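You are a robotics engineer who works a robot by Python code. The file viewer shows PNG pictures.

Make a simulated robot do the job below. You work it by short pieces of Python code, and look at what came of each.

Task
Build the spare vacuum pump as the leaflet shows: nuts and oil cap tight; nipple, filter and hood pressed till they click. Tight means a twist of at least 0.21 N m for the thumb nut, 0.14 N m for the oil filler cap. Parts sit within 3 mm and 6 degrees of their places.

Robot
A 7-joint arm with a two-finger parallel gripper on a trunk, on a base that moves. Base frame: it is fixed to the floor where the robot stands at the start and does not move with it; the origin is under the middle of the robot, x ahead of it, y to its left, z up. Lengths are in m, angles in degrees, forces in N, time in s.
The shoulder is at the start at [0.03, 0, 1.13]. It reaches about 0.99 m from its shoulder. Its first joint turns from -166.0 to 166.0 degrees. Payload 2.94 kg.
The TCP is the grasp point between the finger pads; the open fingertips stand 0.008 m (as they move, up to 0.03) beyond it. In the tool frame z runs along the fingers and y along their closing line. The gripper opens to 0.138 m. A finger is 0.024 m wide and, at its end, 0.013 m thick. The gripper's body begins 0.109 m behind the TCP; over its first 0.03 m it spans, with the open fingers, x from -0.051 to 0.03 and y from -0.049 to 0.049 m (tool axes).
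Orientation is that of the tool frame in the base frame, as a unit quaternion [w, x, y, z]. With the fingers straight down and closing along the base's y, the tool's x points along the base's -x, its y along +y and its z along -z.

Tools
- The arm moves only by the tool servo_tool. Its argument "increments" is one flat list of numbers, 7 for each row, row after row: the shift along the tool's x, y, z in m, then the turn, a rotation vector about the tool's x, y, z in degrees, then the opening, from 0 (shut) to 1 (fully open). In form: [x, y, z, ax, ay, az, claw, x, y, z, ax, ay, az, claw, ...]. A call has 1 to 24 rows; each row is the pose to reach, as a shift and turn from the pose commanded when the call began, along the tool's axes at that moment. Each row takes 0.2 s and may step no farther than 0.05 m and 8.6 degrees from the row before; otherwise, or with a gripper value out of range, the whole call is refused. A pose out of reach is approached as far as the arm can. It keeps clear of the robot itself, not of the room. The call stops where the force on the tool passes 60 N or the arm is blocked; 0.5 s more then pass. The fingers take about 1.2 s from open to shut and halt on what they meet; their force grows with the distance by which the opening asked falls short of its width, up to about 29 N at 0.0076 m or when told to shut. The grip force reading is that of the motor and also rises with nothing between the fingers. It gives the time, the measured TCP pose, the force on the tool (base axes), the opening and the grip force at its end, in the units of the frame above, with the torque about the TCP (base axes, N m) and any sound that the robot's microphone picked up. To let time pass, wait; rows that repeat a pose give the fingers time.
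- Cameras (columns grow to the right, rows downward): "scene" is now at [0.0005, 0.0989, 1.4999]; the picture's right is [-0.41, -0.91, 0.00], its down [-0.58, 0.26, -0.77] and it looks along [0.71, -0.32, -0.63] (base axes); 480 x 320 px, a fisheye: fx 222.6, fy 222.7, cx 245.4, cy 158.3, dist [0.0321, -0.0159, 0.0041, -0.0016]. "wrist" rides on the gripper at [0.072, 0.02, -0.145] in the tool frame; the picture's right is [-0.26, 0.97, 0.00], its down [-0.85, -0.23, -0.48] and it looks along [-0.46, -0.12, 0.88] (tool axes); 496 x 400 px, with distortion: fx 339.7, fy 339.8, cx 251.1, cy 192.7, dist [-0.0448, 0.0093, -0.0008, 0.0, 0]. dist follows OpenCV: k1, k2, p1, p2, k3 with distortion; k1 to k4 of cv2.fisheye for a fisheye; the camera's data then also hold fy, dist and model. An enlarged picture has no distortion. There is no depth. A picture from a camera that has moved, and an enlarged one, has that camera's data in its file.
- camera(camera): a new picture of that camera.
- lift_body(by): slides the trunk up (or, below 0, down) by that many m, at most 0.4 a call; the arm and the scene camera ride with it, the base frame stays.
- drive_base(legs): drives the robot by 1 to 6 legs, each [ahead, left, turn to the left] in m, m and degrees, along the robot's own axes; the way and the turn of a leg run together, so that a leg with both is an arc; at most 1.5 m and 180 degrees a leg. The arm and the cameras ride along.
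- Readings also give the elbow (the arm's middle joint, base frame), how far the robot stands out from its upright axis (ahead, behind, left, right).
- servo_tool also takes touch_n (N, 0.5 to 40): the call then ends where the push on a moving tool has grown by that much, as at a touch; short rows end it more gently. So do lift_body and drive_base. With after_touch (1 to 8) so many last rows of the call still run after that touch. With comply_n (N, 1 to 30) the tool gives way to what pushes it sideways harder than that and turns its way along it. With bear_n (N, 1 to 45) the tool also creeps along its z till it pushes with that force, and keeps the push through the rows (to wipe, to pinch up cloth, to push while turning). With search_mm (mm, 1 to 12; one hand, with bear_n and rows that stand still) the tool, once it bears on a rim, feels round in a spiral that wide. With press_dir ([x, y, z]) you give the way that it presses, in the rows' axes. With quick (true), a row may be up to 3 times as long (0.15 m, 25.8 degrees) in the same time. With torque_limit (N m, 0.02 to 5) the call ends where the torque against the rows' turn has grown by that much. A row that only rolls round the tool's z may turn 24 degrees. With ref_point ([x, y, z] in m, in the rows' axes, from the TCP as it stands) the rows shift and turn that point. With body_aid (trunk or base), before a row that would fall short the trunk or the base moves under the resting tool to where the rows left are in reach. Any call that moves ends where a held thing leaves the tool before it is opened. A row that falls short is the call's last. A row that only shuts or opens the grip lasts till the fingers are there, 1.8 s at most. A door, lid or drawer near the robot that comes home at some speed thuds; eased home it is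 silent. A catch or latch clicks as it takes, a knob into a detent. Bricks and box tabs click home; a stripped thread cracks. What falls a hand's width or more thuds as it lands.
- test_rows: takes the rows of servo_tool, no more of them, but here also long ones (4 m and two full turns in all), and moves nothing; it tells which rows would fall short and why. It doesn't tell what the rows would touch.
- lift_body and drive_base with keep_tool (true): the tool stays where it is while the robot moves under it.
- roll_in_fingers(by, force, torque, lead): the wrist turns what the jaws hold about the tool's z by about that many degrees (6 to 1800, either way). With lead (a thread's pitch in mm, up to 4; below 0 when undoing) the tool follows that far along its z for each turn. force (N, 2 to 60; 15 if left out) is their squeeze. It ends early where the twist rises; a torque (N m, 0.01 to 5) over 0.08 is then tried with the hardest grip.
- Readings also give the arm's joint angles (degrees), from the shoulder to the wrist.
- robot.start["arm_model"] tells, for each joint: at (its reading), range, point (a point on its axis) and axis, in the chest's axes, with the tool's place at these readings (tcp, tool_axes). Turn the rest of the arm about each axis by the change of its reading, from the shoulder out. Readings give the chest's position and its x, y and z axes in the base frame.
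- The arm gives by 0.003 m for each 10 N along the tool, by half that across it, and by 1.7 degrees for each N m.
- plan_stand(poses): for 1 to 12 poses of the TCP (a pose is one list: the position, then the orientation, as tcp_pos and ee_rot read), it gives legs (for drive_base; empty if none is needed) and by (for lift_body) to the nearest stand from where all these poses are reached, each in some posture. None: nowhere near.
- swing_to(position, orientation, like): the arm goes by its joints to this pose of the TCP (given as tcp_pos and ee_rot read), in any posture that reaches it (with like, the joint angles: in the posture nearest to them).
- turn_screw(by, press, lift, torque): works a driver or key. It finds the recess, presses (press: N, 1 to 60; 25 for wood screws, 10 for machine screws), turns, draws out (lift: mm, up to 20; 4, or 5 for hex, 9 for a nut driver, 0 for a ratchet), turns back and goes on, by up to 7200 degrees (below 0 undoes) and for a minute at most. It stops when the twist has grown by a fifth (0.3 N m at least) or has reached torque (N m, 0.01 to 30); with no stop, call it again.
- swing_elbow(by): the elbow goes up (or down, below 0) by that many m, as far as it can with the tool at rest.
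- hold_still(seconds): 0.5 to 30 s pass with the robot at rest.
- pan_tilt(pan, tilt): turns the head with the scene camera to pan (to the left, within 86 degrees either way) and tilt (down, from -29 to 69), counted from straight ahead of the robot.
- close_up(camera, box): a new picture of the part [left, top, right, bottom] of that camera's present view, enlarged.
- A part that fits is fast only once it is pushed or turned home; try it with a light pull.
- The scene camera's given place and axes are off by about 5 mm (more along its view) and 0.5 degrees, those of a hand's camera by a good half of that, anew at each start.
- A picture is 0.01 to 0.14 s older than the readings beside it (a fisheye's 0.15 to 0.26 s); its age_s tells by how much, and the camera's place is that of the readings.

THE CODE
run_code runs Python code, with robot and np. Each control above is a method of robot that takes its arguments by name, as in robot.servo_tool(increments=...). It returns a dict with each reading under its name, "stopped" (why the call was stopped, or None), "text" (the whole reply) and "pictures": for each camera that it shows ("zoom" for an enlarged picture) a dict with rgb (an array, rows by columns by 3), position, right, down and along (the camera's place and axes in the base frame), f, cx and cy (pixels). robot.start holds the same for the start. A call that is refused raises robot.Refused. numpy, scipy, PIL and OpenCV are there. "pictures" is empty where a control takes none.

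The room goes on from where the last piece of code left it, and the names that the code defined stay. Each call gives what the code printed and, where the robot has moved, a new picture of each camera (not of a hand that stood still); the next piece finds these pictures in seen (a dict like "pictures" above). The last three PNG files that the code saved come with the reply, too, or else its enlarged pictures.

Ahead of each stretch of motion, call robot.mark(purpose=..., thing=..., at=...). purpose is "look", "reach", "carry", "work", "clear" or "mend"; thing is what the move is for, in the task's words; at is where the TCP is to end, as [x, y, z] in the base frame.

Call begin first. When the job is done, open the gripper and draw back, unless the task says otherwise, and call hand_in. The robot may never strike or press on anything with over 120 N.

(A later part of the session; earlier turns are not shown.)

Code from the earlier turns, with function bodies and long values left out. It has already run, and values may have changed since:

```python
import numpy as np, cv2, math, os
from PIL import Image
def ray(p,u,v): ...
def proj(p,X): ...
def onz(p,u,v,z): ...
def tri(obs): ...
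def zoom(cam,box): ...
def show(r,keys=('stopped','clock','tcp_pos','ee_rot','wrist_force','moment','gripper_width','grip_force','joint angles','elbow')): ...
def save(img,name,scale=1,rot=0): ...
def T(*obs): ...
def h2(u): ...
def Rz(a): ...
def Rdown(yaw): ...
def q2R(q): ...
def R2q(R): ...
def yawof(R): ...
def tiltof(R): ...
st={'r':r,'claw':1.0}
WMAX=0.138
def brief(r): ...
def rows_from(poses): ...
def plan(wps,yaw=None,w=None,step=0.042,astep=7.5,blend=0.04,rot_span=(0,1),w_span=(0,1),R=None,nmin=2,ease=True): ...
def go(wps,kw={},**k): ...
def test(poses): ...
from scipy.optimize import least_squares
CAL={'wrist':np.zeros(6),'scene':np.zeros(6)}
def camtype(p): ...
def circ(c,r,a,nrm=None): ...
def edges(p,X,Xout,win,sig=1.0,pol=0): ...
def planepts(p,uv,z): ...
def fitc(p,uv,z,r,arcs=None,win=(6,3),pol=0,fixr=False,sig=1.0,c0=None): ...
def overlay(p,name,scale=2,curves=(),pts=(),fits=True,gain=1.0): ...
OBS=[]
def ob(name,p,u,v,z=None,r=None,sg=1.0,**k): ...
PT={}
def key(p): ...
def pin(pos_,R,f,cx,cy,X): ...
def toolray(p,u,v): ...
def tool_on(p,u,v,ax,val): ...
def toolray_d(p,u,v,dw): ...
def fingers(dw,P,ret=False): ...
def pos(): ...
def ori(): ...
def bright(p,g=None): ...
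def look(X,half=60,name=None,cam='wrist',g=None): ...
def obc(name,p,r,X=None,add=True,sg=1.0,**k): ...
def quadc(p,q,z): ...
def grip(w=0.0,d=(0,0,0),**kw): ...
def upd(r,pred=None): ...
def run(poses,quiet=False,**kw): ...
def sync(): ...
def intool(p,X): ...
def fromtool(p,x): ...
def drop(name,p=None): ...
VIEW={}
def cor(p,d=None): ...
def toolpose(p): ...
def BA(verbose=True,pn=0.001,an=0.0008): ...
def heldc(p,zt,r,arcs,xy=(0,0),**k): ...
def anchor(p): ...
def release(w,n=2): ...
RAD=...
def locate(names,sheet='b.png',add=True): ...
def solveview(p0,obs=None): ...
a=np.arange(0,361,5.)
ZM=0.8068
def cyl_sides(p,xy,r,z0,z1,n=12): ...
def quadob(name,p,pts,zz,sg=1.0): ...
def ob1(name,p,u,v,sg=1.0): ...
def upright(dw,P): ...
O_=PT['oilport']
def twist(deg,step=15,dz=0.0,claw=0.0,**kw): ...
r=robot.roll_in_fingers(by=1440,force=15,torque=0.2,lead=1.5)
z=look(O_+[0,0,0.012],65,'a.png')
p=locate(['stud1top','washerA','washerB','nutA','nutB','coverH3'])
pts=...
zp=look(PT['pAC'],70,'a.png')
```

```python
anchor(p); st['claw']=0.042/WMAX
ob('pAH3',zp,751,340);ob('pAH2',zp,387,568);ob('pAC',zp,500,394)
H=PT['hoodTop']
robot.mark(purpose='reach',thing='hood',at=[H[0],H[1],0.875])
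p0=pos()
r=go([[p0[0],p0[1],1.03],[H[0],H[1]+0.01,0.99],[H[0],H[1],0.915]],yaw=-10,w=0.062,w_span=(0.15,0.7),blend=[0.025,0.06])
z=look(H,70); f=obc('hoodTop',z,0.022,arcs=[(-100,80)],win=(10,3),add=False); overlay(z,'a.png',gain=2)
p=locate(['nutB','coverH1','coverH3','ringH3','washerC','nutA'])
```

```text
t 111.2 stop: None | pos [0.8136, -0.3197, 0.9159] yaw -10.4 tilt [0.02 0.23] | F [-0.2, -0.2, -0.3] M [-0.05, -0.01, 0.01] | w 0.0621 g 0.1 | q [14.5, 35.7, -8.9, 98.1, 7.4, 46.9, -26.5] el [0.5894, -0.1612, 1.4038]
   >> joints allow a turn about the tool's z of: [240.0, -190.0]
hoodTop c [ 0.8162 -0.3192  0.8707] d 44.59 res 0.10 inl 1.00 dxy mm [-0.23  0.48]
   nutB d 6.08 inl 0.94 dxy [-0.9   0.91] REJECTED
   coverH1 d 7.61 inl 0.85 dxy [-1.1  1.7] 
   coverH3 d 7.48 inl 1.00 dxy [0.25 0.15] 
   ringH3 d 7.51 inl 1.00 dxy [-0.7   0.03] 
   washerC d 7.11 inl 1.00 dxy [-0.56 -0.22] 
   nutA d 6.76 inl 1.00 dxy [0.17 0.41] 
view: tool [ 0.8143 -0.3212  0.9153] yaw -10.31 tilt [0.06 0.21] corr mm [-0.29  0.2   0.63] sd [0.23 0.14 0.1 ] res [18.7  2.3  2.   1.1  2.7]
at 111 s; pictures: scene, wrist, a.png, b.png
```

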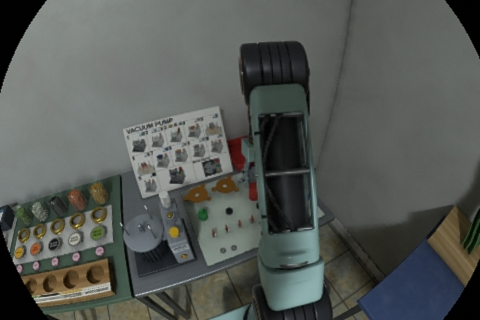

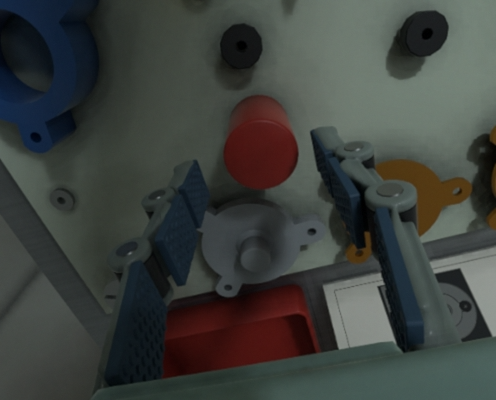

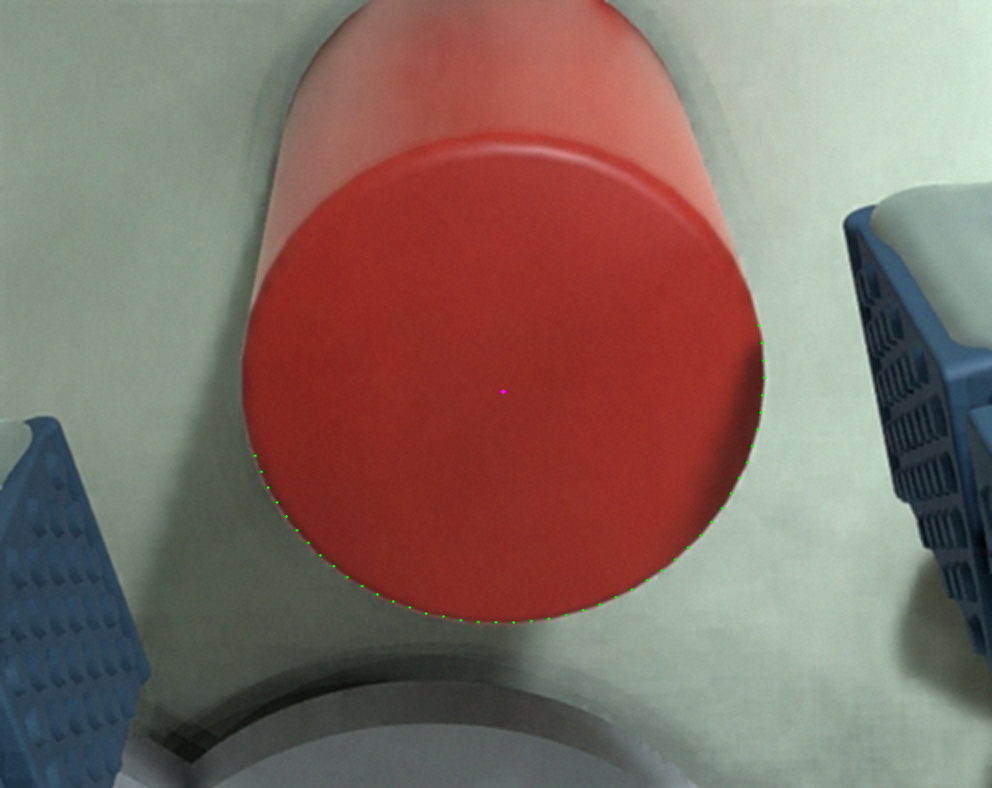

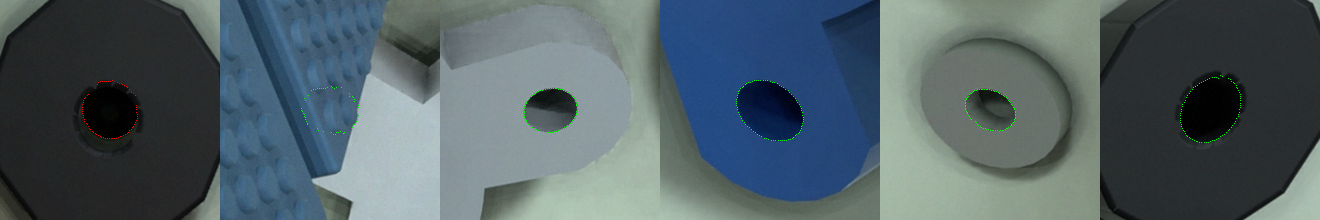

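```python
OBS[:]=[o for o in OBS if not(o['n']=='coverH1' and key(o['p'])==key(p))]
zq=look(PT['coverH2'],42); obc('coverH2',zq,0.00375,win=(12,3))
solveview(p); z['_fits']=[]; f=obc('hoodTop',z,0.022,arcs=[(-100,80)],win=(10,3),add=False)
anchor(p); H=f['c']
r=go([[H[0],H[1],0.875]],yaw=-10,w=0.056,step=0.02)
r=grip(0)
zH=look(H-[0,0,0.02],85)
p=locate(['nutB','coverH3','ringH3','washerC','nutA'],sheet=None)
zt_top=toolpose(p)[0][2]-H[2]; ztb=toolpose(p)[0][2]-ZM
ft,xt=heldc(zH,zt_top,0.0223,[(-60,40)],win=(10,3),fixr=True)
fb,xb=heldc(zH,ztb,0.0223,[(110,230)],win=(10,3),fixr=True)
overlay(zH,'a.png',gain=2)
```

```text
coverH2 c [ 0.9336 -0.4042  0.8309] d 7.46 res 0.01 inl 1.00 dxy mm [0.26 0.12]
view: tool [ 0.8143 -0.3211  0.9152] yaw -10.32 tilt [0.05 0.2 ] corr mm [-0.17  0.14  0.7 ] sd [0.19 0.15 0.09] res [1.8 2.6 1.1 2.4 2.4]
hoodTop c [ 0.8163 -0.3193  0.8707] d 44.47 res 0.10 inl 1.00 dxy mm [-0.15  0.33]
t 112.4 stop: None | pos [0.8164, -0.3164, 0.8741] yaw -10.0 tilt [-0.08  0.35] | F [0.2, 0.4, -0.3] M [0.0, -0.01, -0.03] | w 0.0569 g 0.1 | q [14.6, 39.9, -8.0, 98.6, 8.0, 42.2, -26.9] el [0.6071, -0.1685, 1.3838]
   >> joints allow a turn about the tool's z of: [240.0, -200.0]
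t 113.4 stop: None | pos [0.8164, -0.3164, 0.8742] yaw -10.0 tilt [-0.09  0.24] | F [-0.5, 0.4, 0.1] M [0.03, 0.01, 0.03] | w 0.0444 g 29.0 | q [14.6, 39.9, -8.0, 98.7, 8.0, 42.2, -26.9] el [0.6071, -0.1685, 1.3838]
   >> mean force: [0.17, -0.14, 0.22]
   >> joints allow a turn about the tool's z of: [240.0, -200.0]
   nutB d 6.82 inl 0.83 dxy [1.01 0.26] 
   coverH3 d 7.47 inl 1.00 dxy [1.03 0.66] 
ringH3 out of view
   washerC d 7.10 inl 1.00 dxy [0.96 0.56] 
   nutA d 6.73 inl 0.99 dxy [0.85 0.31] 
view: tool [ 0.817  -0.3172  0.875 ] yaw -9.78 tilt [0.09 0.19] corr mm [-0.67 -0.59 -0.44] sd [0.12 0.11 0.07] res [1.6 3.3 1.1 0.6]
held: tool xyz mm [ 0.53 -0.13  4.32] d 44.60 res 0.42 inl 0.88
held: tool xyz mm [ 0.81 -0.11 68.21] d 44.60 res 0.18 inl 1.00
at 113 s; pictures: scene, wrist, a.png
```

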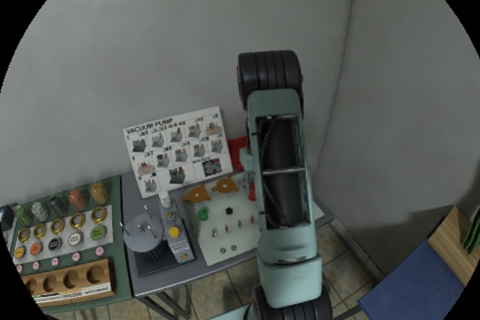

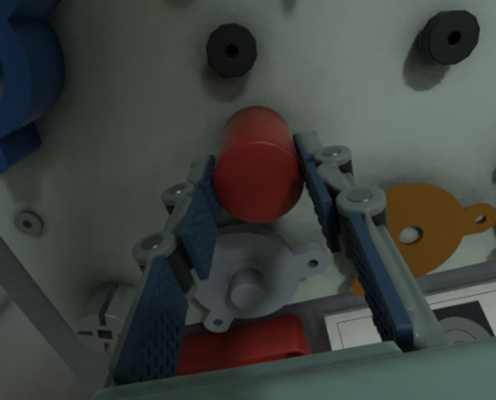

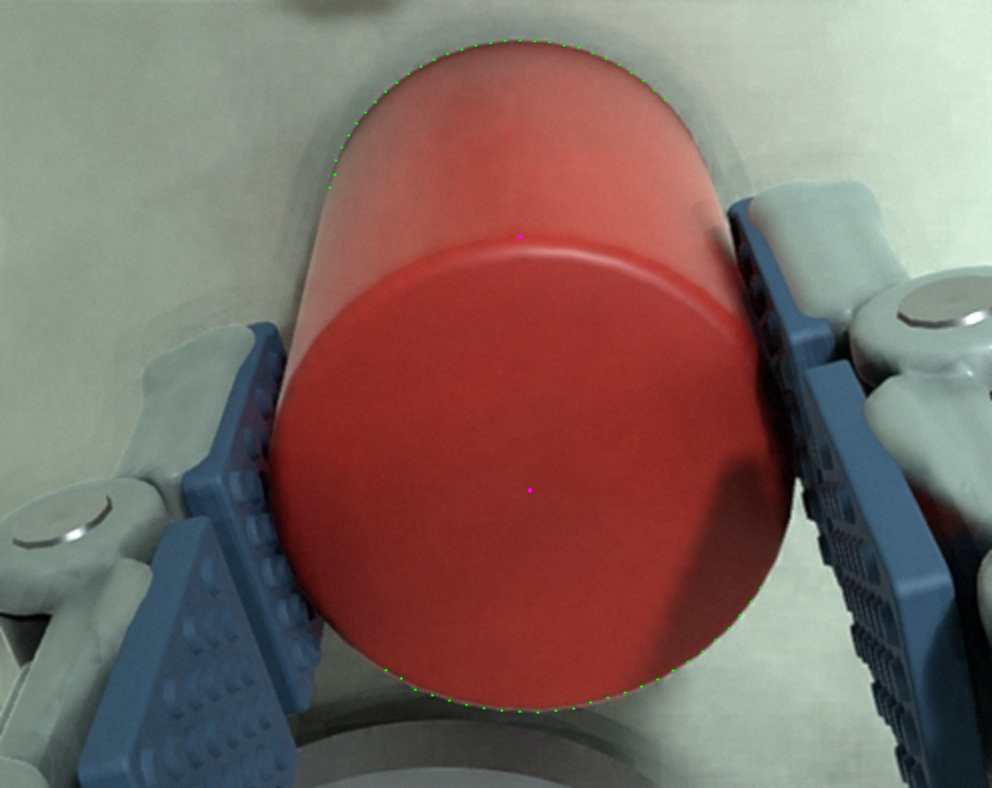

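```python
BA(verbose=['collar','inport','oilport'])
anchor(p); K=PT['collar']; p0=pos()
robot.mark(purpose='carry',thing='hood',at=[K[0],K[1],1.075])
r=go([[p0[0],p0[1],0.99],[0.845,-0.10,1.09],[K[0],K[1],1.075]],yaw=-10,blend=[0.06,0.05])
z=look(K+[0,0,0.05],85)
p=locate(['stud1top','stud2top','nutA','washerA','washerB','coverH3'])
ft,xt=heldc(z,zt_top,0.0223,[(-60,40)],win=(10,3),fixr=True)
fb,xb=heldc(z,ztb,0.0223,[(110,230)],win=(10,3),fixr=True)
print(fb['c']-K)
overlay(z,'a.png',gain=1.5,curves=[circ(K,0.0175,a),circ(K-[0,0,0.002],0.015,a)])
```

```text
wrist [-3.61  0.03  0.53] [ 0.41  0.03 -0.28] sd [0.24 0.4  0.76] [0.04 0.05 0.07] rms 0.76 view noise rms mm 0.65 deg 0.036
inport     [0.7912 0.0177 0.9591] sd [0.4 0.3 1. ] res [0.9 0.7 1.1 0.4 0.7]
oilport    [0.7301 0.0279 0.9506] sd [0.4 0.3 1. ] res [0.2 1.7 0.4 0.4 0.2 1. ]
collar     [0.8503 0.0079 0.9449] sd [0.6 0.4 1.7] res [0.6 0.4 0.2]
t 116.5 stop: None | pos [0.8508, 0.0087, 1.0729] yaw -9.9 tilt [-0.02 -0.23] | F [-0.9, -0.7, 0.2] M [0.0, 0.01, -0.01] | w 0.0444 g 28.6 | q [-18.2, 18.6, -0.3, 95.8, -0.2, 65.6, 17.8] el [0.5197, -0.0333, 1.4559]
   >> joints allow a turn about the tool's z of: [200.0, -200.0]
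stud1top out of view
   stud2top d 4.44 inl 0.86 dxy [-0.56  0.23] REJECTED
   nutA d 6.69 inl 0.99 dxy [-0.25 -0.48] 
washerA out of view
washerB out of view
   coverH3 d 7.42 inl 1.00 dxy [ 0.36 -0.35] 
view: tool [0.8498 0.0092 1.0746] yaw -9.71 tilt [ 0.06 -0.28] corr mm [ 0.04 -0.15  0.73] sd [0.38 0.28 0.59] res [1.6 2. ]
held: tool xyz mm [ 0.3  -0.36  4.32] d 44.60 res 0.00 inl 1.00
held: tool xyz mm [ 1.08 -0.13 68.21] d 44.60 res 0.23 inl 1.00
[-0.0014  0.001   0.0615]
at 117 s; pictures: scene, wrist, b.png, a.png
```

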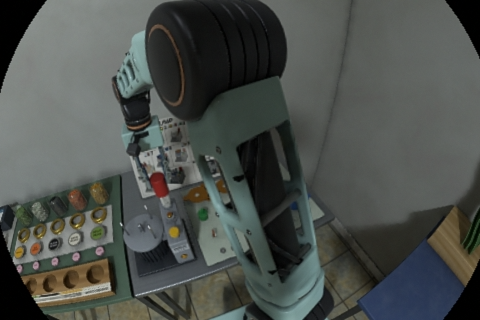

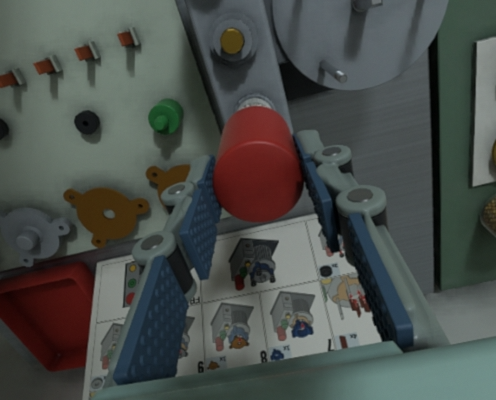

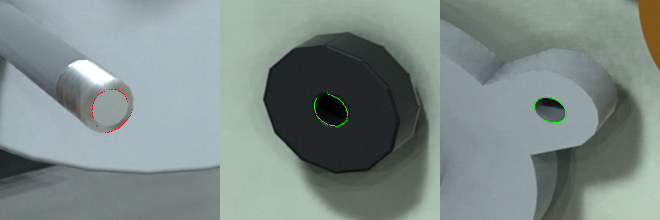

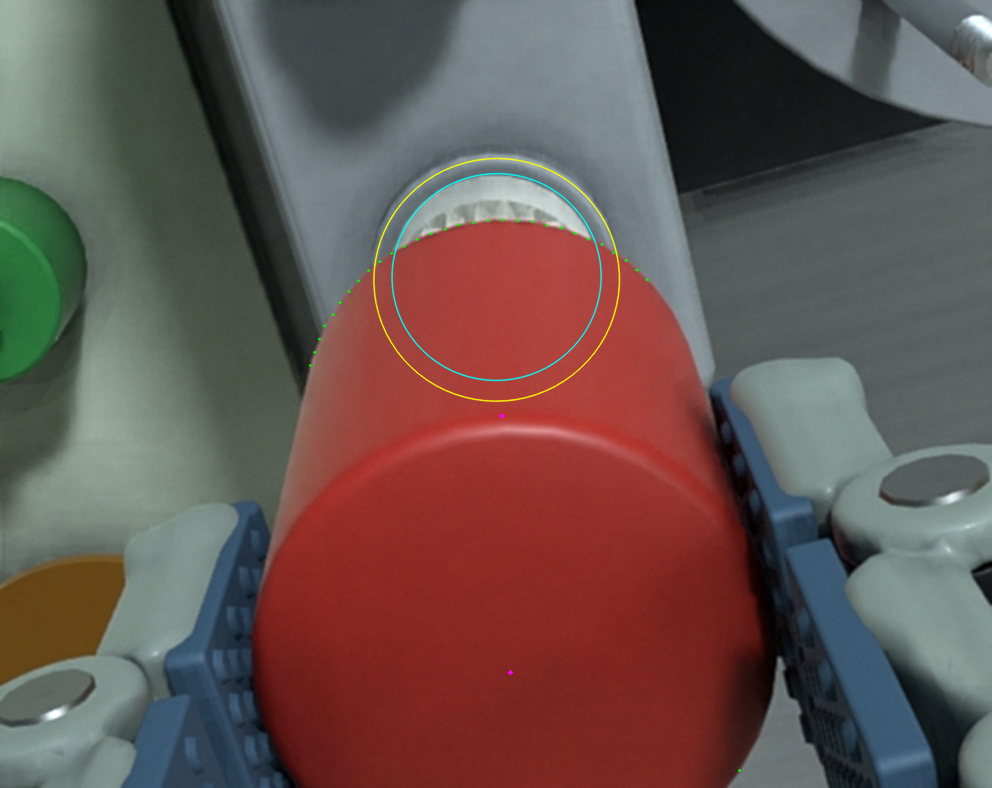

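```python
anchor(p); tg=pos()-(fb['c']-K)*[1,1,0]
r=go([[tg[0],tg[1],1.066]],yaw=-10,step=0.01)
r=go([[tg[0],tg[1],1.017]],step=0.005,ease=False,kw=dict(touch_n=4))
z=look(K+[0,0,0.03],85)
p=locate(['stud2top','nutA','coverH3'],sheet='b.png')
fb,xb=heldc(z,ztb,0.0223,[(110,230)],win=(10,3),fixr=True)
print(fb['c']-K)
overlay(z,'a.png',gain=1.5,curves=[circ(K,0.0175,a)])
```

```text
t 117.2 stop: None | pos [0.851, 0.0076, 1.065] yaw -9.9 tilt [-0.02 -0.23] | F [0.0, -0.7, -0.6] M [0.0, 0.0, 0.0] | w 0.0444 g 28.5 | q [-18.0, 19.2, -0.3, 96.6, -0.1, 64.3, 17.6] el [0.5237, -0.0343, 1.4558]
   >> joints allow a turn about the tool's z of: [200.0, -200.0]
t 119.7 stop: None | pos [0.8524, 0.007, 1.0161] yaw -9.9 tilt [ 0.09 -0.24] | F [0.1, 0.0, 0.4] M [-0.01, -0.01, -0.02] | w 0.0444 g 28.8 | q [-17.9, 22.4, -0.3, 100.5, -0.2, 57.1, 17.6] el [0.5432, -0.0308, 1.4511]
   >> joints allow a turn about the tool's z of: [200.0, -240.0]
   stud2top d 4.29 inl 0.89 dxy [1.41 0.38] REJECTED
   nutA d 6.65 inl 1.00 dxy [ 1.34 -0.17] 
   coverH3 d 7.42 inl 1.00 dxy [ 1.5  -0.37] 
view: tool [0.8517 0.007  1.0159] yaw -9.84 tilt [ 0.08 -0.33] corr mm [-0.63 -1.15 -0.17] sd [0.33 0.24 0.47] res [0.1 0.1]
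held: tool xyz mm [ 1.09 -0.   68.21] d 44.60 res 0.20 inl 1.00
[ 0.0004 -0.0012  0.0028]
at 120 s; pictures: scene, wrist, b.png, a.png
```

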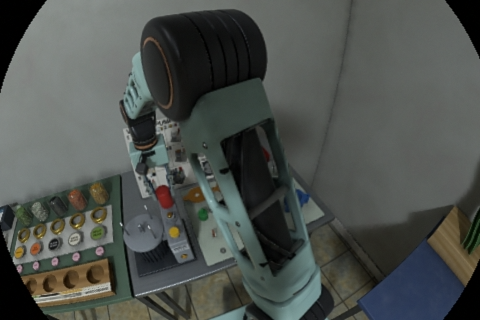

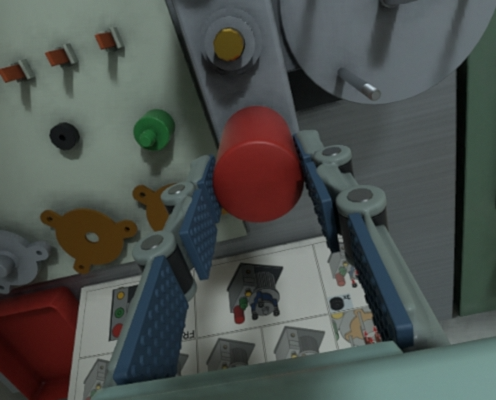

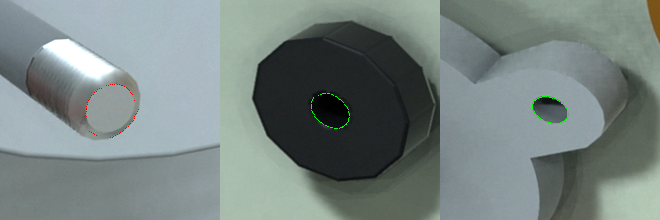

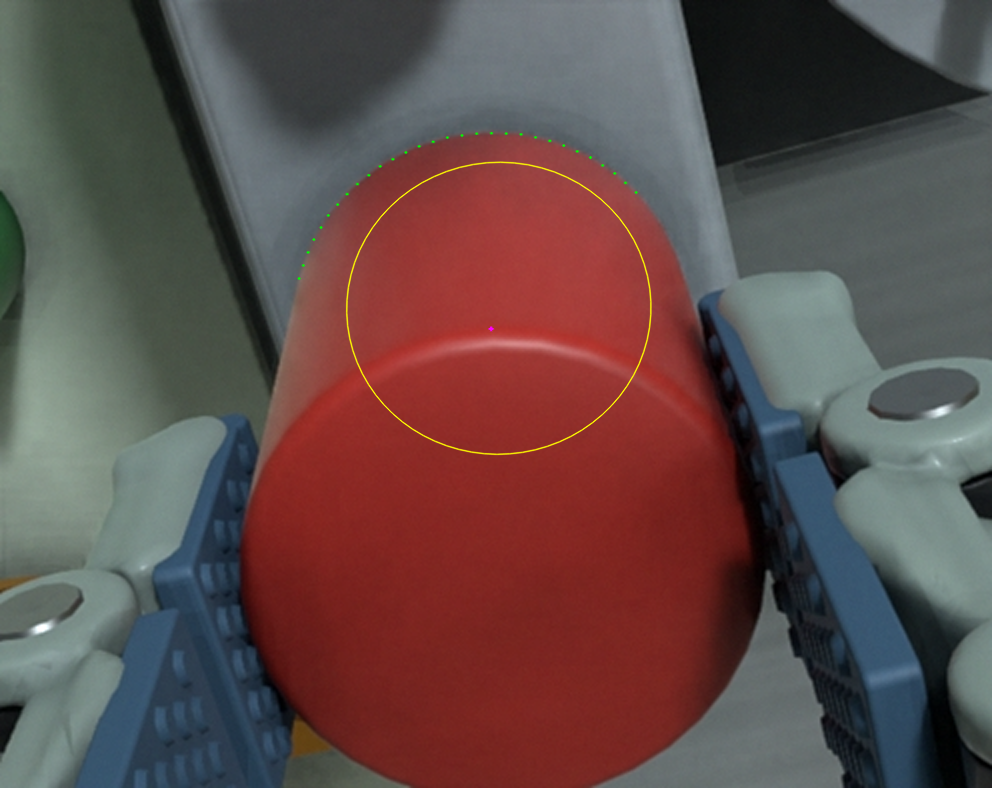

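```python
def hough(z,X,r,span=0.003,arcs=None):
    pc=cor(z); a_=np.arange(0,360,6.) if arcs is None else np.concatenate([np.arange(a0,a1,5.) for a0,a1 in arcs])
    uv=proj(pc,circ(X,r,a_)); t=proj(pc,circ(X,r,a_+0.5))-uv; n=np.c_[t[:,1],-t[:,0]]; n/=np.linalg.norm(n,axis=1)[:,None]
    im=np.sqrt(z['rgb'].astype(np.float32)+4); im=cv2.GaussianBlur(im,(0,0),1.2)
    gx=cv2.Sobel(im,cv2.CV_32F,1,0,ksize=3)/8; gy=cv2.Sobel(im,cv2.CV_32F,0,1,ksize=3)/8
    S=int(span*z['f']/np.linalg.norm(X-z['position'])); H_,W_=im.shape[:2]
    d=np.arange(-S,S+1); acc=np.zeros((len(d),len(d)))
    for (u,v),nn in zip(uv,n):
        xs=np.clip(np.round(u+d).astype(int),0,W_-1); ys=np.clip(np.round(v+d).astype(int),0,H_-1)
        GX=gx[ys][:,xs];GY=gy[ys][:,xs]
        gn=np.linalg.norm(GX*nn[0]+GY*nn[1],axis=2); gt=np.linalg.norm(-GX*nn[1]+GY*nn[0],axis=2)
        acc+=np.sqrt(np.clip(gn-1.5*gt,0,0.25))
    j,i=np.unravel_index(acc.argmax(),acc.shape); c=proj(pc,X)[0]+[d[i],d[j]]
    return onz(pc,c[0],c[1],X[2]),acc.max()/len(a_)/0.5
ALT={}   # mark -> (map point, radius)
def locate(names,sheet='b.png',add=True):
    p0=sync(); obs=[];tiles=[]
    for n in names:
        pn,r=ALT.get(n,(n,RAD.get(n)))
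        u,v=proj(cor(p0),PT[pn])[0]
        if not(8<u<488 and 8<v<392): continue
        z=look(PT[pn],max(42,int(r*340/np.linalg.norm(PT[pn]-p0['position'])*1.3+12)))
        c,sc=hough(z,PT[pn],r)
        try: f=fitc(z,None,PT[pn][2],r,c0=c,win=(2.5,2))
        except Exception: continue
        good=abs(f['r']/r-1)<0.05 and f['inl']>0.7 and sc>0.45
        print('  ',n,'d %.2f inl %.2f sc %.2f'%(f['r']*2e3,f['inl'],sc),'dxy',np.round((f['c']-PT[pn])[:2]*1e3,2),'' if good else 'REJECTED')
        im=bright(z).copy()
        for e in f['E']: cv2.circle(im,(int(round(e[0])),int(round(e[1]))),0,(0,255,0) if good else (255,0,0),-1)
        cu,cv=np.round(f['uv']).astype(int); im=np.pad(im,((110,110),(110,110),(0,0))); tiles.append(im[np.clip(cv,0,390):,np.clip(cu,0,490):][:220,:220])
        if good: obs.append(dict(n=pn,p=z,uv=f['uv'],sg=1.0))
    if sheet and tiles: Image.fromarray(np.hstack(tiles)).save(sheet)
    elif tiles: Image.fromarray(np.hstack(tiles)[::2,::2]).save('s.png')
    OBS[:]=[o for o in OBS if not(key(o['p'])==key(p0) and o['n'] in [q['n'] for q in obs])]
    obs+=[o for o in OBS if key(o['p'])==key(p0) and o['n'] in PT]; old=[id(o) for o in OBS]
    while obs:
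        res=solveview(p0,obs)
        if res.max()>7 and len(obs)>2: print('   outlier',obs.pop(int(res.argmax()))['n'])
        else: break
    if add: OBS.extend([o for o in obs if id(o) not in old])
    return p0
def solveview(p0,obs=None):
    if obs is None: obs=[o for o in OBS if key(o['p'])==key(p0) and o['n'] in PT]
    def f(x):
        res=[x[:3]/0.001,x[3:]/0.0008]
        for o in obs: res.append((proj(cor(o['p'],CAL['wrist']+x),PT[o['n']])[0]-o['uv'])/o['p']['f']*1500/(0.5*o['sg']))
        return np.concatenate(res)
    s=least_squares(f,np.zeros(6),loss='soft_l1',f_scale=2,x_scale=1e-3); VIEW[key(p0)]=s.x
    C=np.sqrt(np.diag(np.linalg.inv(s.jac.T@s.jac))); res=np.linalg.norm(s.fun[6:].reshape(-1,2),axis=1)
    t,R=toolpose(p0); print('view: tool',t,'yaw %.2f'%yawof(R),'tilt',np.round(tiltof(R),2),'corr mm',np.round(s.x[:3]*1e3,2),'sd',np.round(C[:3]*1e3,2),'res',np.round(res,1))
    return res
ALT['inportO']=('inport',0.01365)
for n in('pAH1','pAH2','pAH3','pBH1','pBH2','pBH3'): RAD[n]=0.00375
RAD['pAC']=RAD['pBC']=0.0088
p=locate(['stud2top','inportO','nutA','coverH3','pBH1','pBH3','pBC'])
fb,xb=heldc(z,ztb,0.0223,[(110,230)],win=(10,3),fixr=True)
print(fb['c']-K)
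```

```text
stud2top d 3.96 inl 1.00 sc 0.88 dxy [-0.22  0.16] 
   inportO d 27.48 inl 1.00 sc 0.89 dxy [-0.1   0.14] 
   nutA d 6.62 inl 1.00 sc 1.00 dxy [-0.01  0.02] 
   coverH3 d 7.42 inl 1.00 sc 1.00 dxy [ 0.11 -0.01] 
   pBH1 d 7.51 inl 1.00 sc 0.68 dxy [ 0.35 -0.34] 
   pBH3 d 7.35 inl 1.00 sc 0.67 dxy [ 0.09 -0.22] 
   pBC d 17.07 inl 0.97 sc 0.80 dxy [ 0.44 -0.51] 
view: tool [0.8518 0.0068 1.0158] yaw -9.86 tilt [ 0.03 -0.28] corr mm [-0.75 -0.76 -0.03] sd [0.14 0.14 0.15] res [0.5 0.5 0.9 1.6 1.5 1.  2.3]
held: tool xyz mm [ 1.08 -0.01 68.21] d 44.60 res 0.20 inl 1.00
[ 0.0005 -0.0013  0.0028]
at 120 s; pictures: b.png
```

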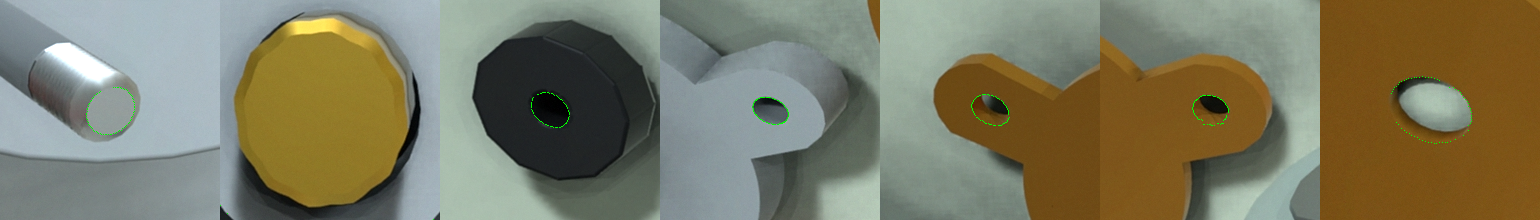

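```python
RAD['pAC']=RAD['pBC']=0.0085
anchor(p); tg=pos()-(fb['c']-K)*[1,1,0]
robot.mark(purpose='work',thing='hood',at=[tg[0],tg[1],1.006])
poses=[(tg,ori(),0),(tg-[0,0,0.0008],ori(),0)]+[(tg-[0,0,dz],ori(),0) for dz in np.arange(0.003,0.0215,0.002)]
r=run(poses,touch_n=24)
z=look(K+[0,0,0.03],85)
p=locate(['stud2top','inportO','nutA','coverH3','pBH1','pBH3','pBC'],sheet=None)
fb,xb=heldc(z,ztb,0.0223,[(110,230)],win=(10,3),fixr=True)
print(fb['c']-K); overlay(z,'a.png',gain=1.5)
```

```text
t 122.4 stop: None | pos [0.8519, 0.0093, 1.0024] yaw -10.2 tilt [ 0.2  -0.36] | F [-2.7, -2.6, 18.3] M [-0.06, 0.05, -0.1] | w 0.0444 g 28.7 | q [-18.1, 23.5, -0.3, 101.3, -0.3, 55.1, 18.1] el [0.5462, -0.0313, 1.4478]
   >> joints allow a turn about the tool's z of: [200.0, -240.0]
   >> heard: snap
   stud2top d 3.95 inl 1.00 sc 0.83 dxy [-0.29 -0.62] 
   inportO d 27.41 inl 1.00 sc 0.91 dxy [-0.01 -0.53] 
   nutA d 6.62 inl 1.00 sc 1.00 dxy [ 0.19 -0.37] 
   coverH3 d 7.39 inl 1.00 sc 1.00 dxy [ 0.14 -0.01] 
   pBH1 d 7.51 inl 1.00 sc 0.72 dxy [ 0.53 -0.44] 
   pBH3 d 7.42 inl 1.00 sc 0.67 dxy [ 0.17 -0.5 ] 
   pBC d 16.05 inl 0.89 sc 0.83 dxy [ 0.02 -0.37] REJECTED
view: tool [0.8514 0.0077 1.0037] yaw -10.22 tilt [ 0.31 -0.36] corr mm [ 0.49  0.14 -0.47] sd [0.13 0.12 0.14] res [0.6 0.4 0.5 1.5 2.  1.4]
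held: tool xyz mm [ 0.87  0.02 68.21] d 44.60 res 0.23 inl 1.00
[ 0.0006 -0.0004 -0.0094]
at 122 s; pictures: scene, wrist, s.png, a.png
```

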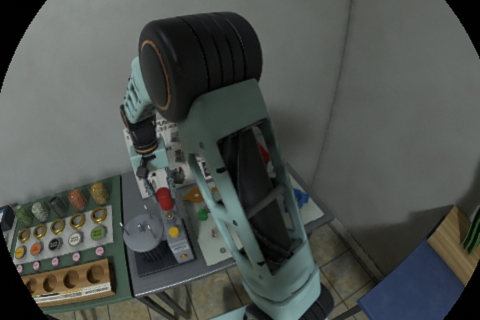

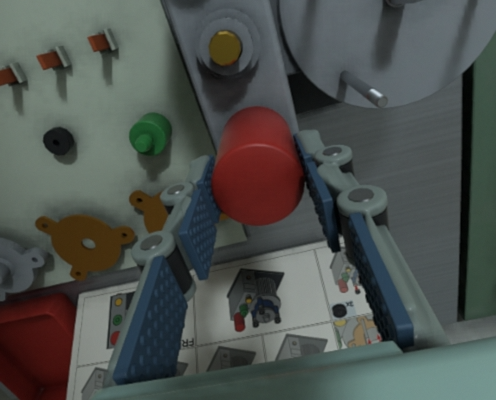

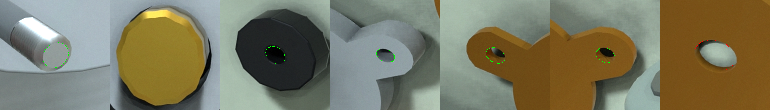

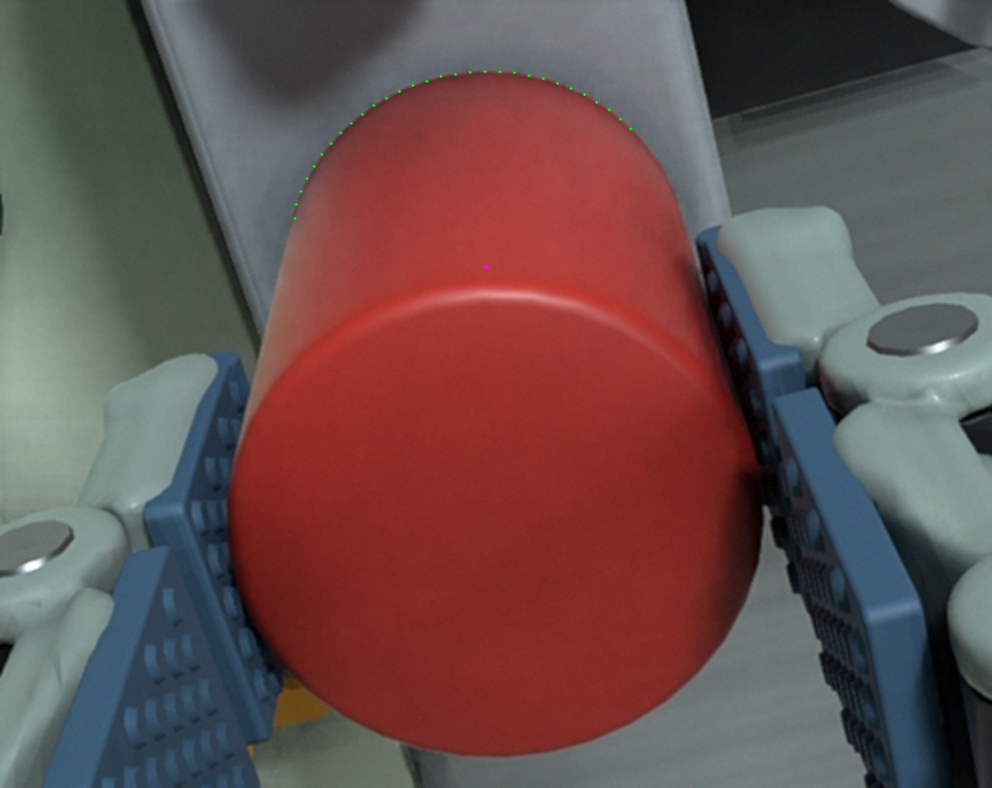

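```python
anchor(p)
r=run([(pos()+[0,0,dz],ori(),0) for dz in (0.004,0.0075,0.0095,0.0095,0.0095)])
p=locate(['stud2top','inportO','nutA','coverH3'],sheet=None)
```

```text
t 123.5 stop: None | pos [0.852, 0.0093, 1.0021] yaw -10.1 tilt [ 0.08 -0.35] | F [-1.6, -1.9, -0.6] M [-0.02, -0.06, -0.04] | w 0.0444 g 28.4 | q [-18.1, 23.4, -0.3, 101.4, -0.3, 55.2, 18.0] el [0.5469, -0.0309, 1.446]
   >> mean force: [-1.24, -1.9, 0.07]
   >> joints allow a turn about the tool's z of: [200.0, -240.0]
   stud2top d 3.95 inl 1.00 sc 0.85 dxy [-0.97  1.08] 
   inportO d 27.39 inl 0.99 sc 0.84 dxy [-0.74  1.17] 
   nutA d 6.63 inl 1.00 sc 1.00 dxy [-0.81  1.09] 
   coverH3 d 7.41 inl 1.00 sc 1.00 dxy [-0.78  1.57] 
view: tool [0.8517 0.0078 1.0029] yaw -10.00 tilt [ 0.  -0.4] corr mm [-0.82  1.17  0.21] sd [0.13 0.13 0.15] res [0.7 0.9 1.6 0.8]
at 124 s; pictures: scene, wrist, s.png
```

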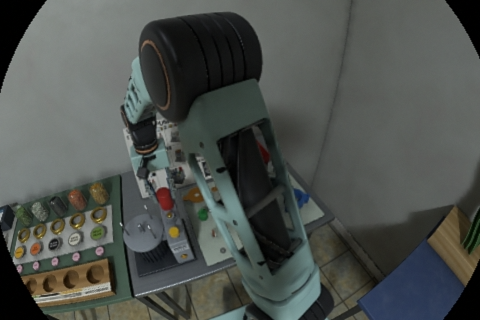

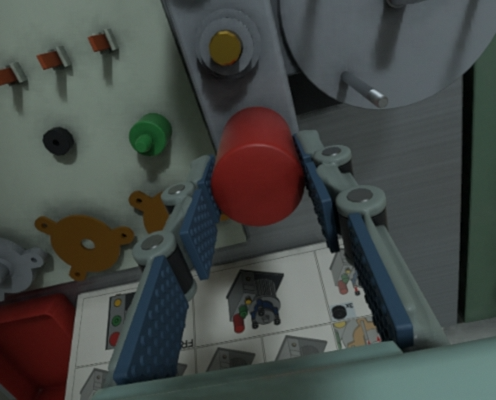

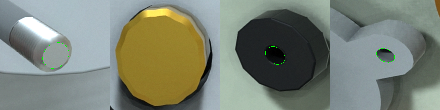

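```python
anchor(p)
r=run([(pos()+[0,0,dz],ori(),0) for dz in (0.0022,0.0022,0.0022)])
```

```text
t 124.2 stop: None | pos [0.852, 0.0094, 1.0021] yaw -10.1 tilt [ 0.08 -0.35] | F [1.0, -2.9, -5.6] M [-0.05, -0.09, -0.09] | w 0.0444 g 28.3 | q [-18.1, 23.2, -0.3, 101.5, -0.3, 55.2, 18.0] el [0.5469, -0.0309, 1.446]
   >> mean force: [0.48, -2.68, -6.5]
   >> joints allow a turn about the tool's z of: [200.0, -240.0]
at 124 s; pictures: scene, wrist
```

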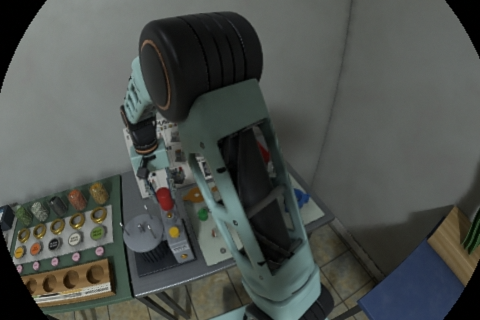

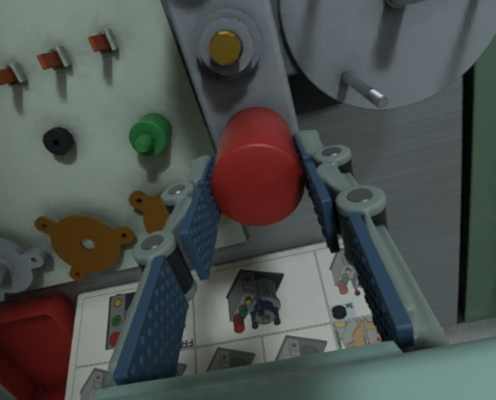

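```python
robot.mark(purpose='clear',thing='hood',at=list(pos()+[0,0,0.04]))
r=grip(0.058)
N_=PT['nippleTop']; p0=pos()
robot.mark(purpose='reach',thing='nipple',at=[N_[0],N_[1],0.845])
r=go([[p0[0],p0[1],1.06],[N_[0],N_[1]-0.003,1.055],[N_[0],N_[1],0.89]],yaw=-10,w=0.05,w_span=(0.3,0.8),blend=[0.018,0.035])
z=look(N_-[0,0,0.02],65,'a.png')
p=locate(['nutA','pAH1','pAH2','pAH3','pAC','pBH3','pBH1','washerA'])
```

```text
t 125.2 stop: None | pos [0.8496, 0.0082, 1.0033] yaw -10.1 tilt [ 0.08 -0.35] | F [0.8, 0.2, 0.3] M [0.02, -0.01, -0.01] | w 0.0583 g 0.0 | q [-18.1, 23.2, -0.2, 101.6, -0.2, 55.1, 18.0] el [0.5474, -0.0321, 1.4454]
   >> mean force: [0.15, 0.03, 0.54]
   >> joints allow a turn about the tool's z of: [200.0, -240.0]
t 127.9 stop: None | pos [0.8394, -0.1005, 0.8896] yaw -10.0 tilt [0. 0.] | F [0.2, -0.4, 0.0] M [-0.01, -0.05, 0.01] | w 0.0503 g 0.0 | q [-6.9, 32.4, -2.8, 109.1, 2.4, 38.5, 2.6] el [0.5946, -0.0682, 1.4147]
   >> joints allow a turn about the tool's z of: [220.0, -230.0]
   nutA d 6.66 inl 1.00 sc 0.99 dxy [ 0.08 -0.12] 
   pAH1 d 7.50 inl 1.00 sc 0.72 dxy [ 0.03 -0.39] 
   pAH2 d 7.43 inl 1.00 sc 1.00 dxy [-0.66  0.12] 
   pAH3 d 7.45 inl 1.00 sc 0.60 dxy [-0.66 -0.28] 
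   pAC d 16.93 inl 1.00 sc 1.00 dxy [-0.41 -0.43] 
   pBH3 d 7.54 inl 0.80 sc 0.53 dxy [-3.33  1.75] 
   pBH1 d 7.49 inl 1.00 sc 0.77 dxy [0.22 0.06] 
view: tool [ 0.8385 -0.1006  0.8912] yaw -9.99 tilt [ 0.18 -0.03] corr mm [ 0.39 -0.03 -0.86] sd [0.2  0.2  0.13] res [ 0.8  3.6  1.3  1.2  2.4 28.3  2.5]
   outlier pBH3
view: tool [ 0.8385 -0.1006  0.8911] yaw -9.99 tilt [ 0.17 -0.02] corr mm [ 0.36  0.01 -0.83] sd [0.2  0.2  0.14] res [1.4 3.1 1.9 1.5 2.2 1.7]
at 128 s; pictures: scene, wrist, a.png, b.png
```

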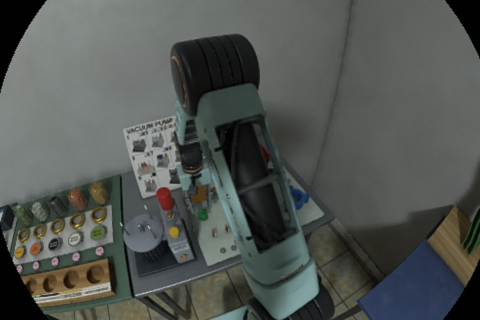

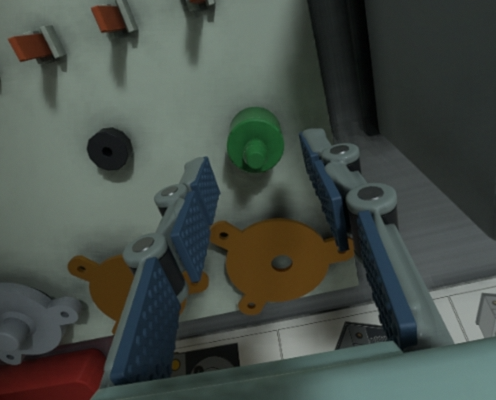

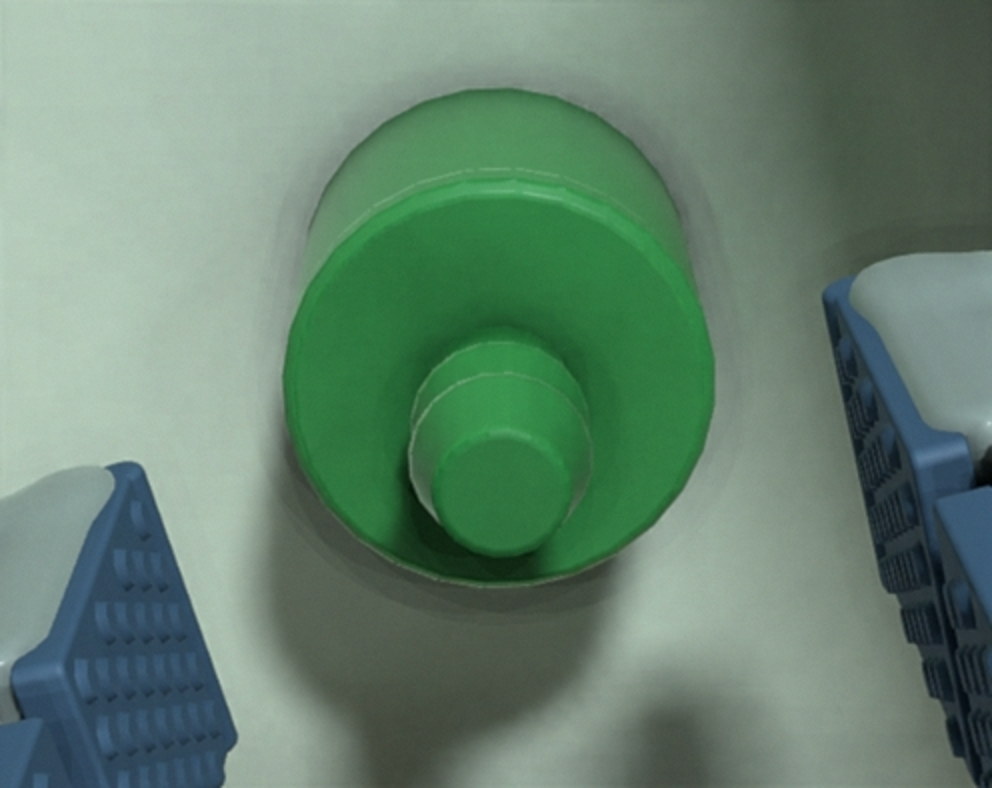

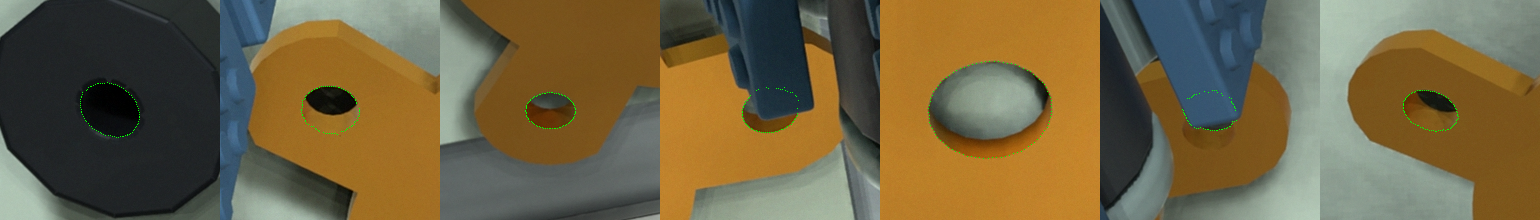

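```python
ob('nippleTop',z,502,492)
BA(verbose=['nippleTop','pAH1','pAH2','pAH3','pAC','inport'])
N_=PT['nippleTop']
for zz in(0.833,0.835,0.837): f=obc('nipSh',z,0.0178,X=[N_[0],N_[1],zz],win=(12,4),add=False,arcs=[(-100,80),(130,210)])
fb=obc('nipFoot',z,0.0178,X=[N_[0],N_[1],ZM],win=(12,4),add=False,arcs=[(110,230)],fixr=True)
overlay(z,'a.png',gain=1.6)
anchor(p)
r=go([[N_[0],N_[1],0.845]],yaw=-10,w=0.046,step=0.02)
r=grip(0)
zN=look(N_-[0,0,0.02],70)
p=locate(['nutA','pAH1','pAH2','pAH3','pAC','pBH3','pBH1'],sheet=None)
ztb=toolpose(p)[0][2]-ZM
fb,xb=heldc(zN,ztb,0.0178,[(120,220)],win=(10,3),fixr=True)
overlay(zN,'b.png',gain=2)
```

```text
wrist [-3.59  0.07  0.57] [ 0.42  0.02 -0.28] sd [0.23 0.39 0.75] [0.04 0.05 0.06] rms 0.77 view noise rms mm 0.64 deg 0.035
pAC        [ 0.9391 -0.1245  0.8242] sd [0.5 0.4 0.9] res [0.3 0.8 1.1 0.4]
inport     [0.7913 0.0178 0.959 ] sd [0.3 0.3 0.9] res [0.8 0.7 1.1 0.9 0.7 0.1 0.2 0.5]
pAH1       [ 0.8959 -0.1541  0.8242] sd [0.4 0.3 0.9] res [0.5 0.4 1.  0.6 0.6]
pAH2       [ 0.9709 -0.1659  0.8243] sd [0.5 0.4 0.9] res [0.8 1.1 0.6 0.4]
pAH3       [ 0.9465 -0.077   0.8242] sd [0.5 0.4 0.9] res [1.  1.7 0.3 0.4]
nippleTop  [ 0.8379 -0.1014  0.8559] sd [0.4 0.3 1. ] res [0.4 1.2 2.6 0.3]
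nipSh c [ 0.8381 -0.1014  0.833 ] d 36.05 res 0.47 inl 0.69 dxy mm [0.15 0.03]
nipSh c [ 0.8374 -0.1011  0.835 ] d 35.71 res 0.47 inl 0.70 dxy mm [-0.52  0.33]
nipSh c [ 0.8367 -0.1008  0.837 ] d 35.36 res 0.46 inl 0.70 dxy mm [-1.21  0.62]
nipFoot c [ 0.8372 -0.1012  0.8068] d 35.60 res 0.19 inl 1.00 dxy mm [-0.7   0.25]
t 129.2 stop: None | pos [0.8387, -0.1007, 0.8457] yaw -10.0 tilt [0. 0.] | F [0.1, 0.8, 0.1] M [-0.01, -0.03, -0.02] | w 0.0465 g 0.0 | q [-6.4, 37.8, -2.4, 109.5, 2.7, 32.7, 2.2] el [0.6221, -0.0726, 1.3926]
   >> joints allow a turn about the tool's z of: [220.0, -230.0]
t 129.9 stop: None | pos [0.8386, -0.1007, 0.8453] yaw -10.0 tilt [ 0.11 -0.01] | F [-0.6, 0.6, -0.4] M [0.01, -0.01, 0.03] | w 0.0359 g 28.7 | q [-6.5, 37.8, -2.4, 109.5, 2.7, 32.6, 2.2] el [0.621, -0.0752, 1.3964]
   >> mean force: [0.21, -0.38, 0.15]
   >> joints allow a turn about the tool's z of: [220.0, -230.0]
   nutA d 6.67 inl 0.91 sc 0.99 dxy [-0.33 -0.37] 
   pAH1 d 7.51 inl 0.99 sc 0.52 dxy [-0.34 -0.5 ] 
   pAH2 d 7.43 inl 1.00 sc 0.98 dxy [-0.84 -0.41] 
   pAH3 d 7.30 inl 0.80 sc 0.37 dxy [4.68 1.  ] REJECTED
   pAC d 16.95 inl 0.99 sc 0.90 dxy [-0.51 -0.56] 
   pBH3 d 7.52 inl 0.83 sc 0.27 dxy [-1.29  0.12] REJECTED
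   pBH1 d 7.48 inl 1.00 sc 0.78 dxy [-0.56 -0.26] 
view: tool [ 0.8377 -0.1011  0.8448] yaw -9.99 tilt [ 0.08 -0.02] corr mm [ 0.53 -0.03 -0.25] sd [0.16 0.17 0.12] res [0.1 1.5 1.6 0.3 0.6]
held: tool xyz mm [ 0.5   0.06 38.01] d 35.60 res 0.19 inl 1.00
at 130 s; pictures: scene, wrist, a.png, s.png, b.png
```

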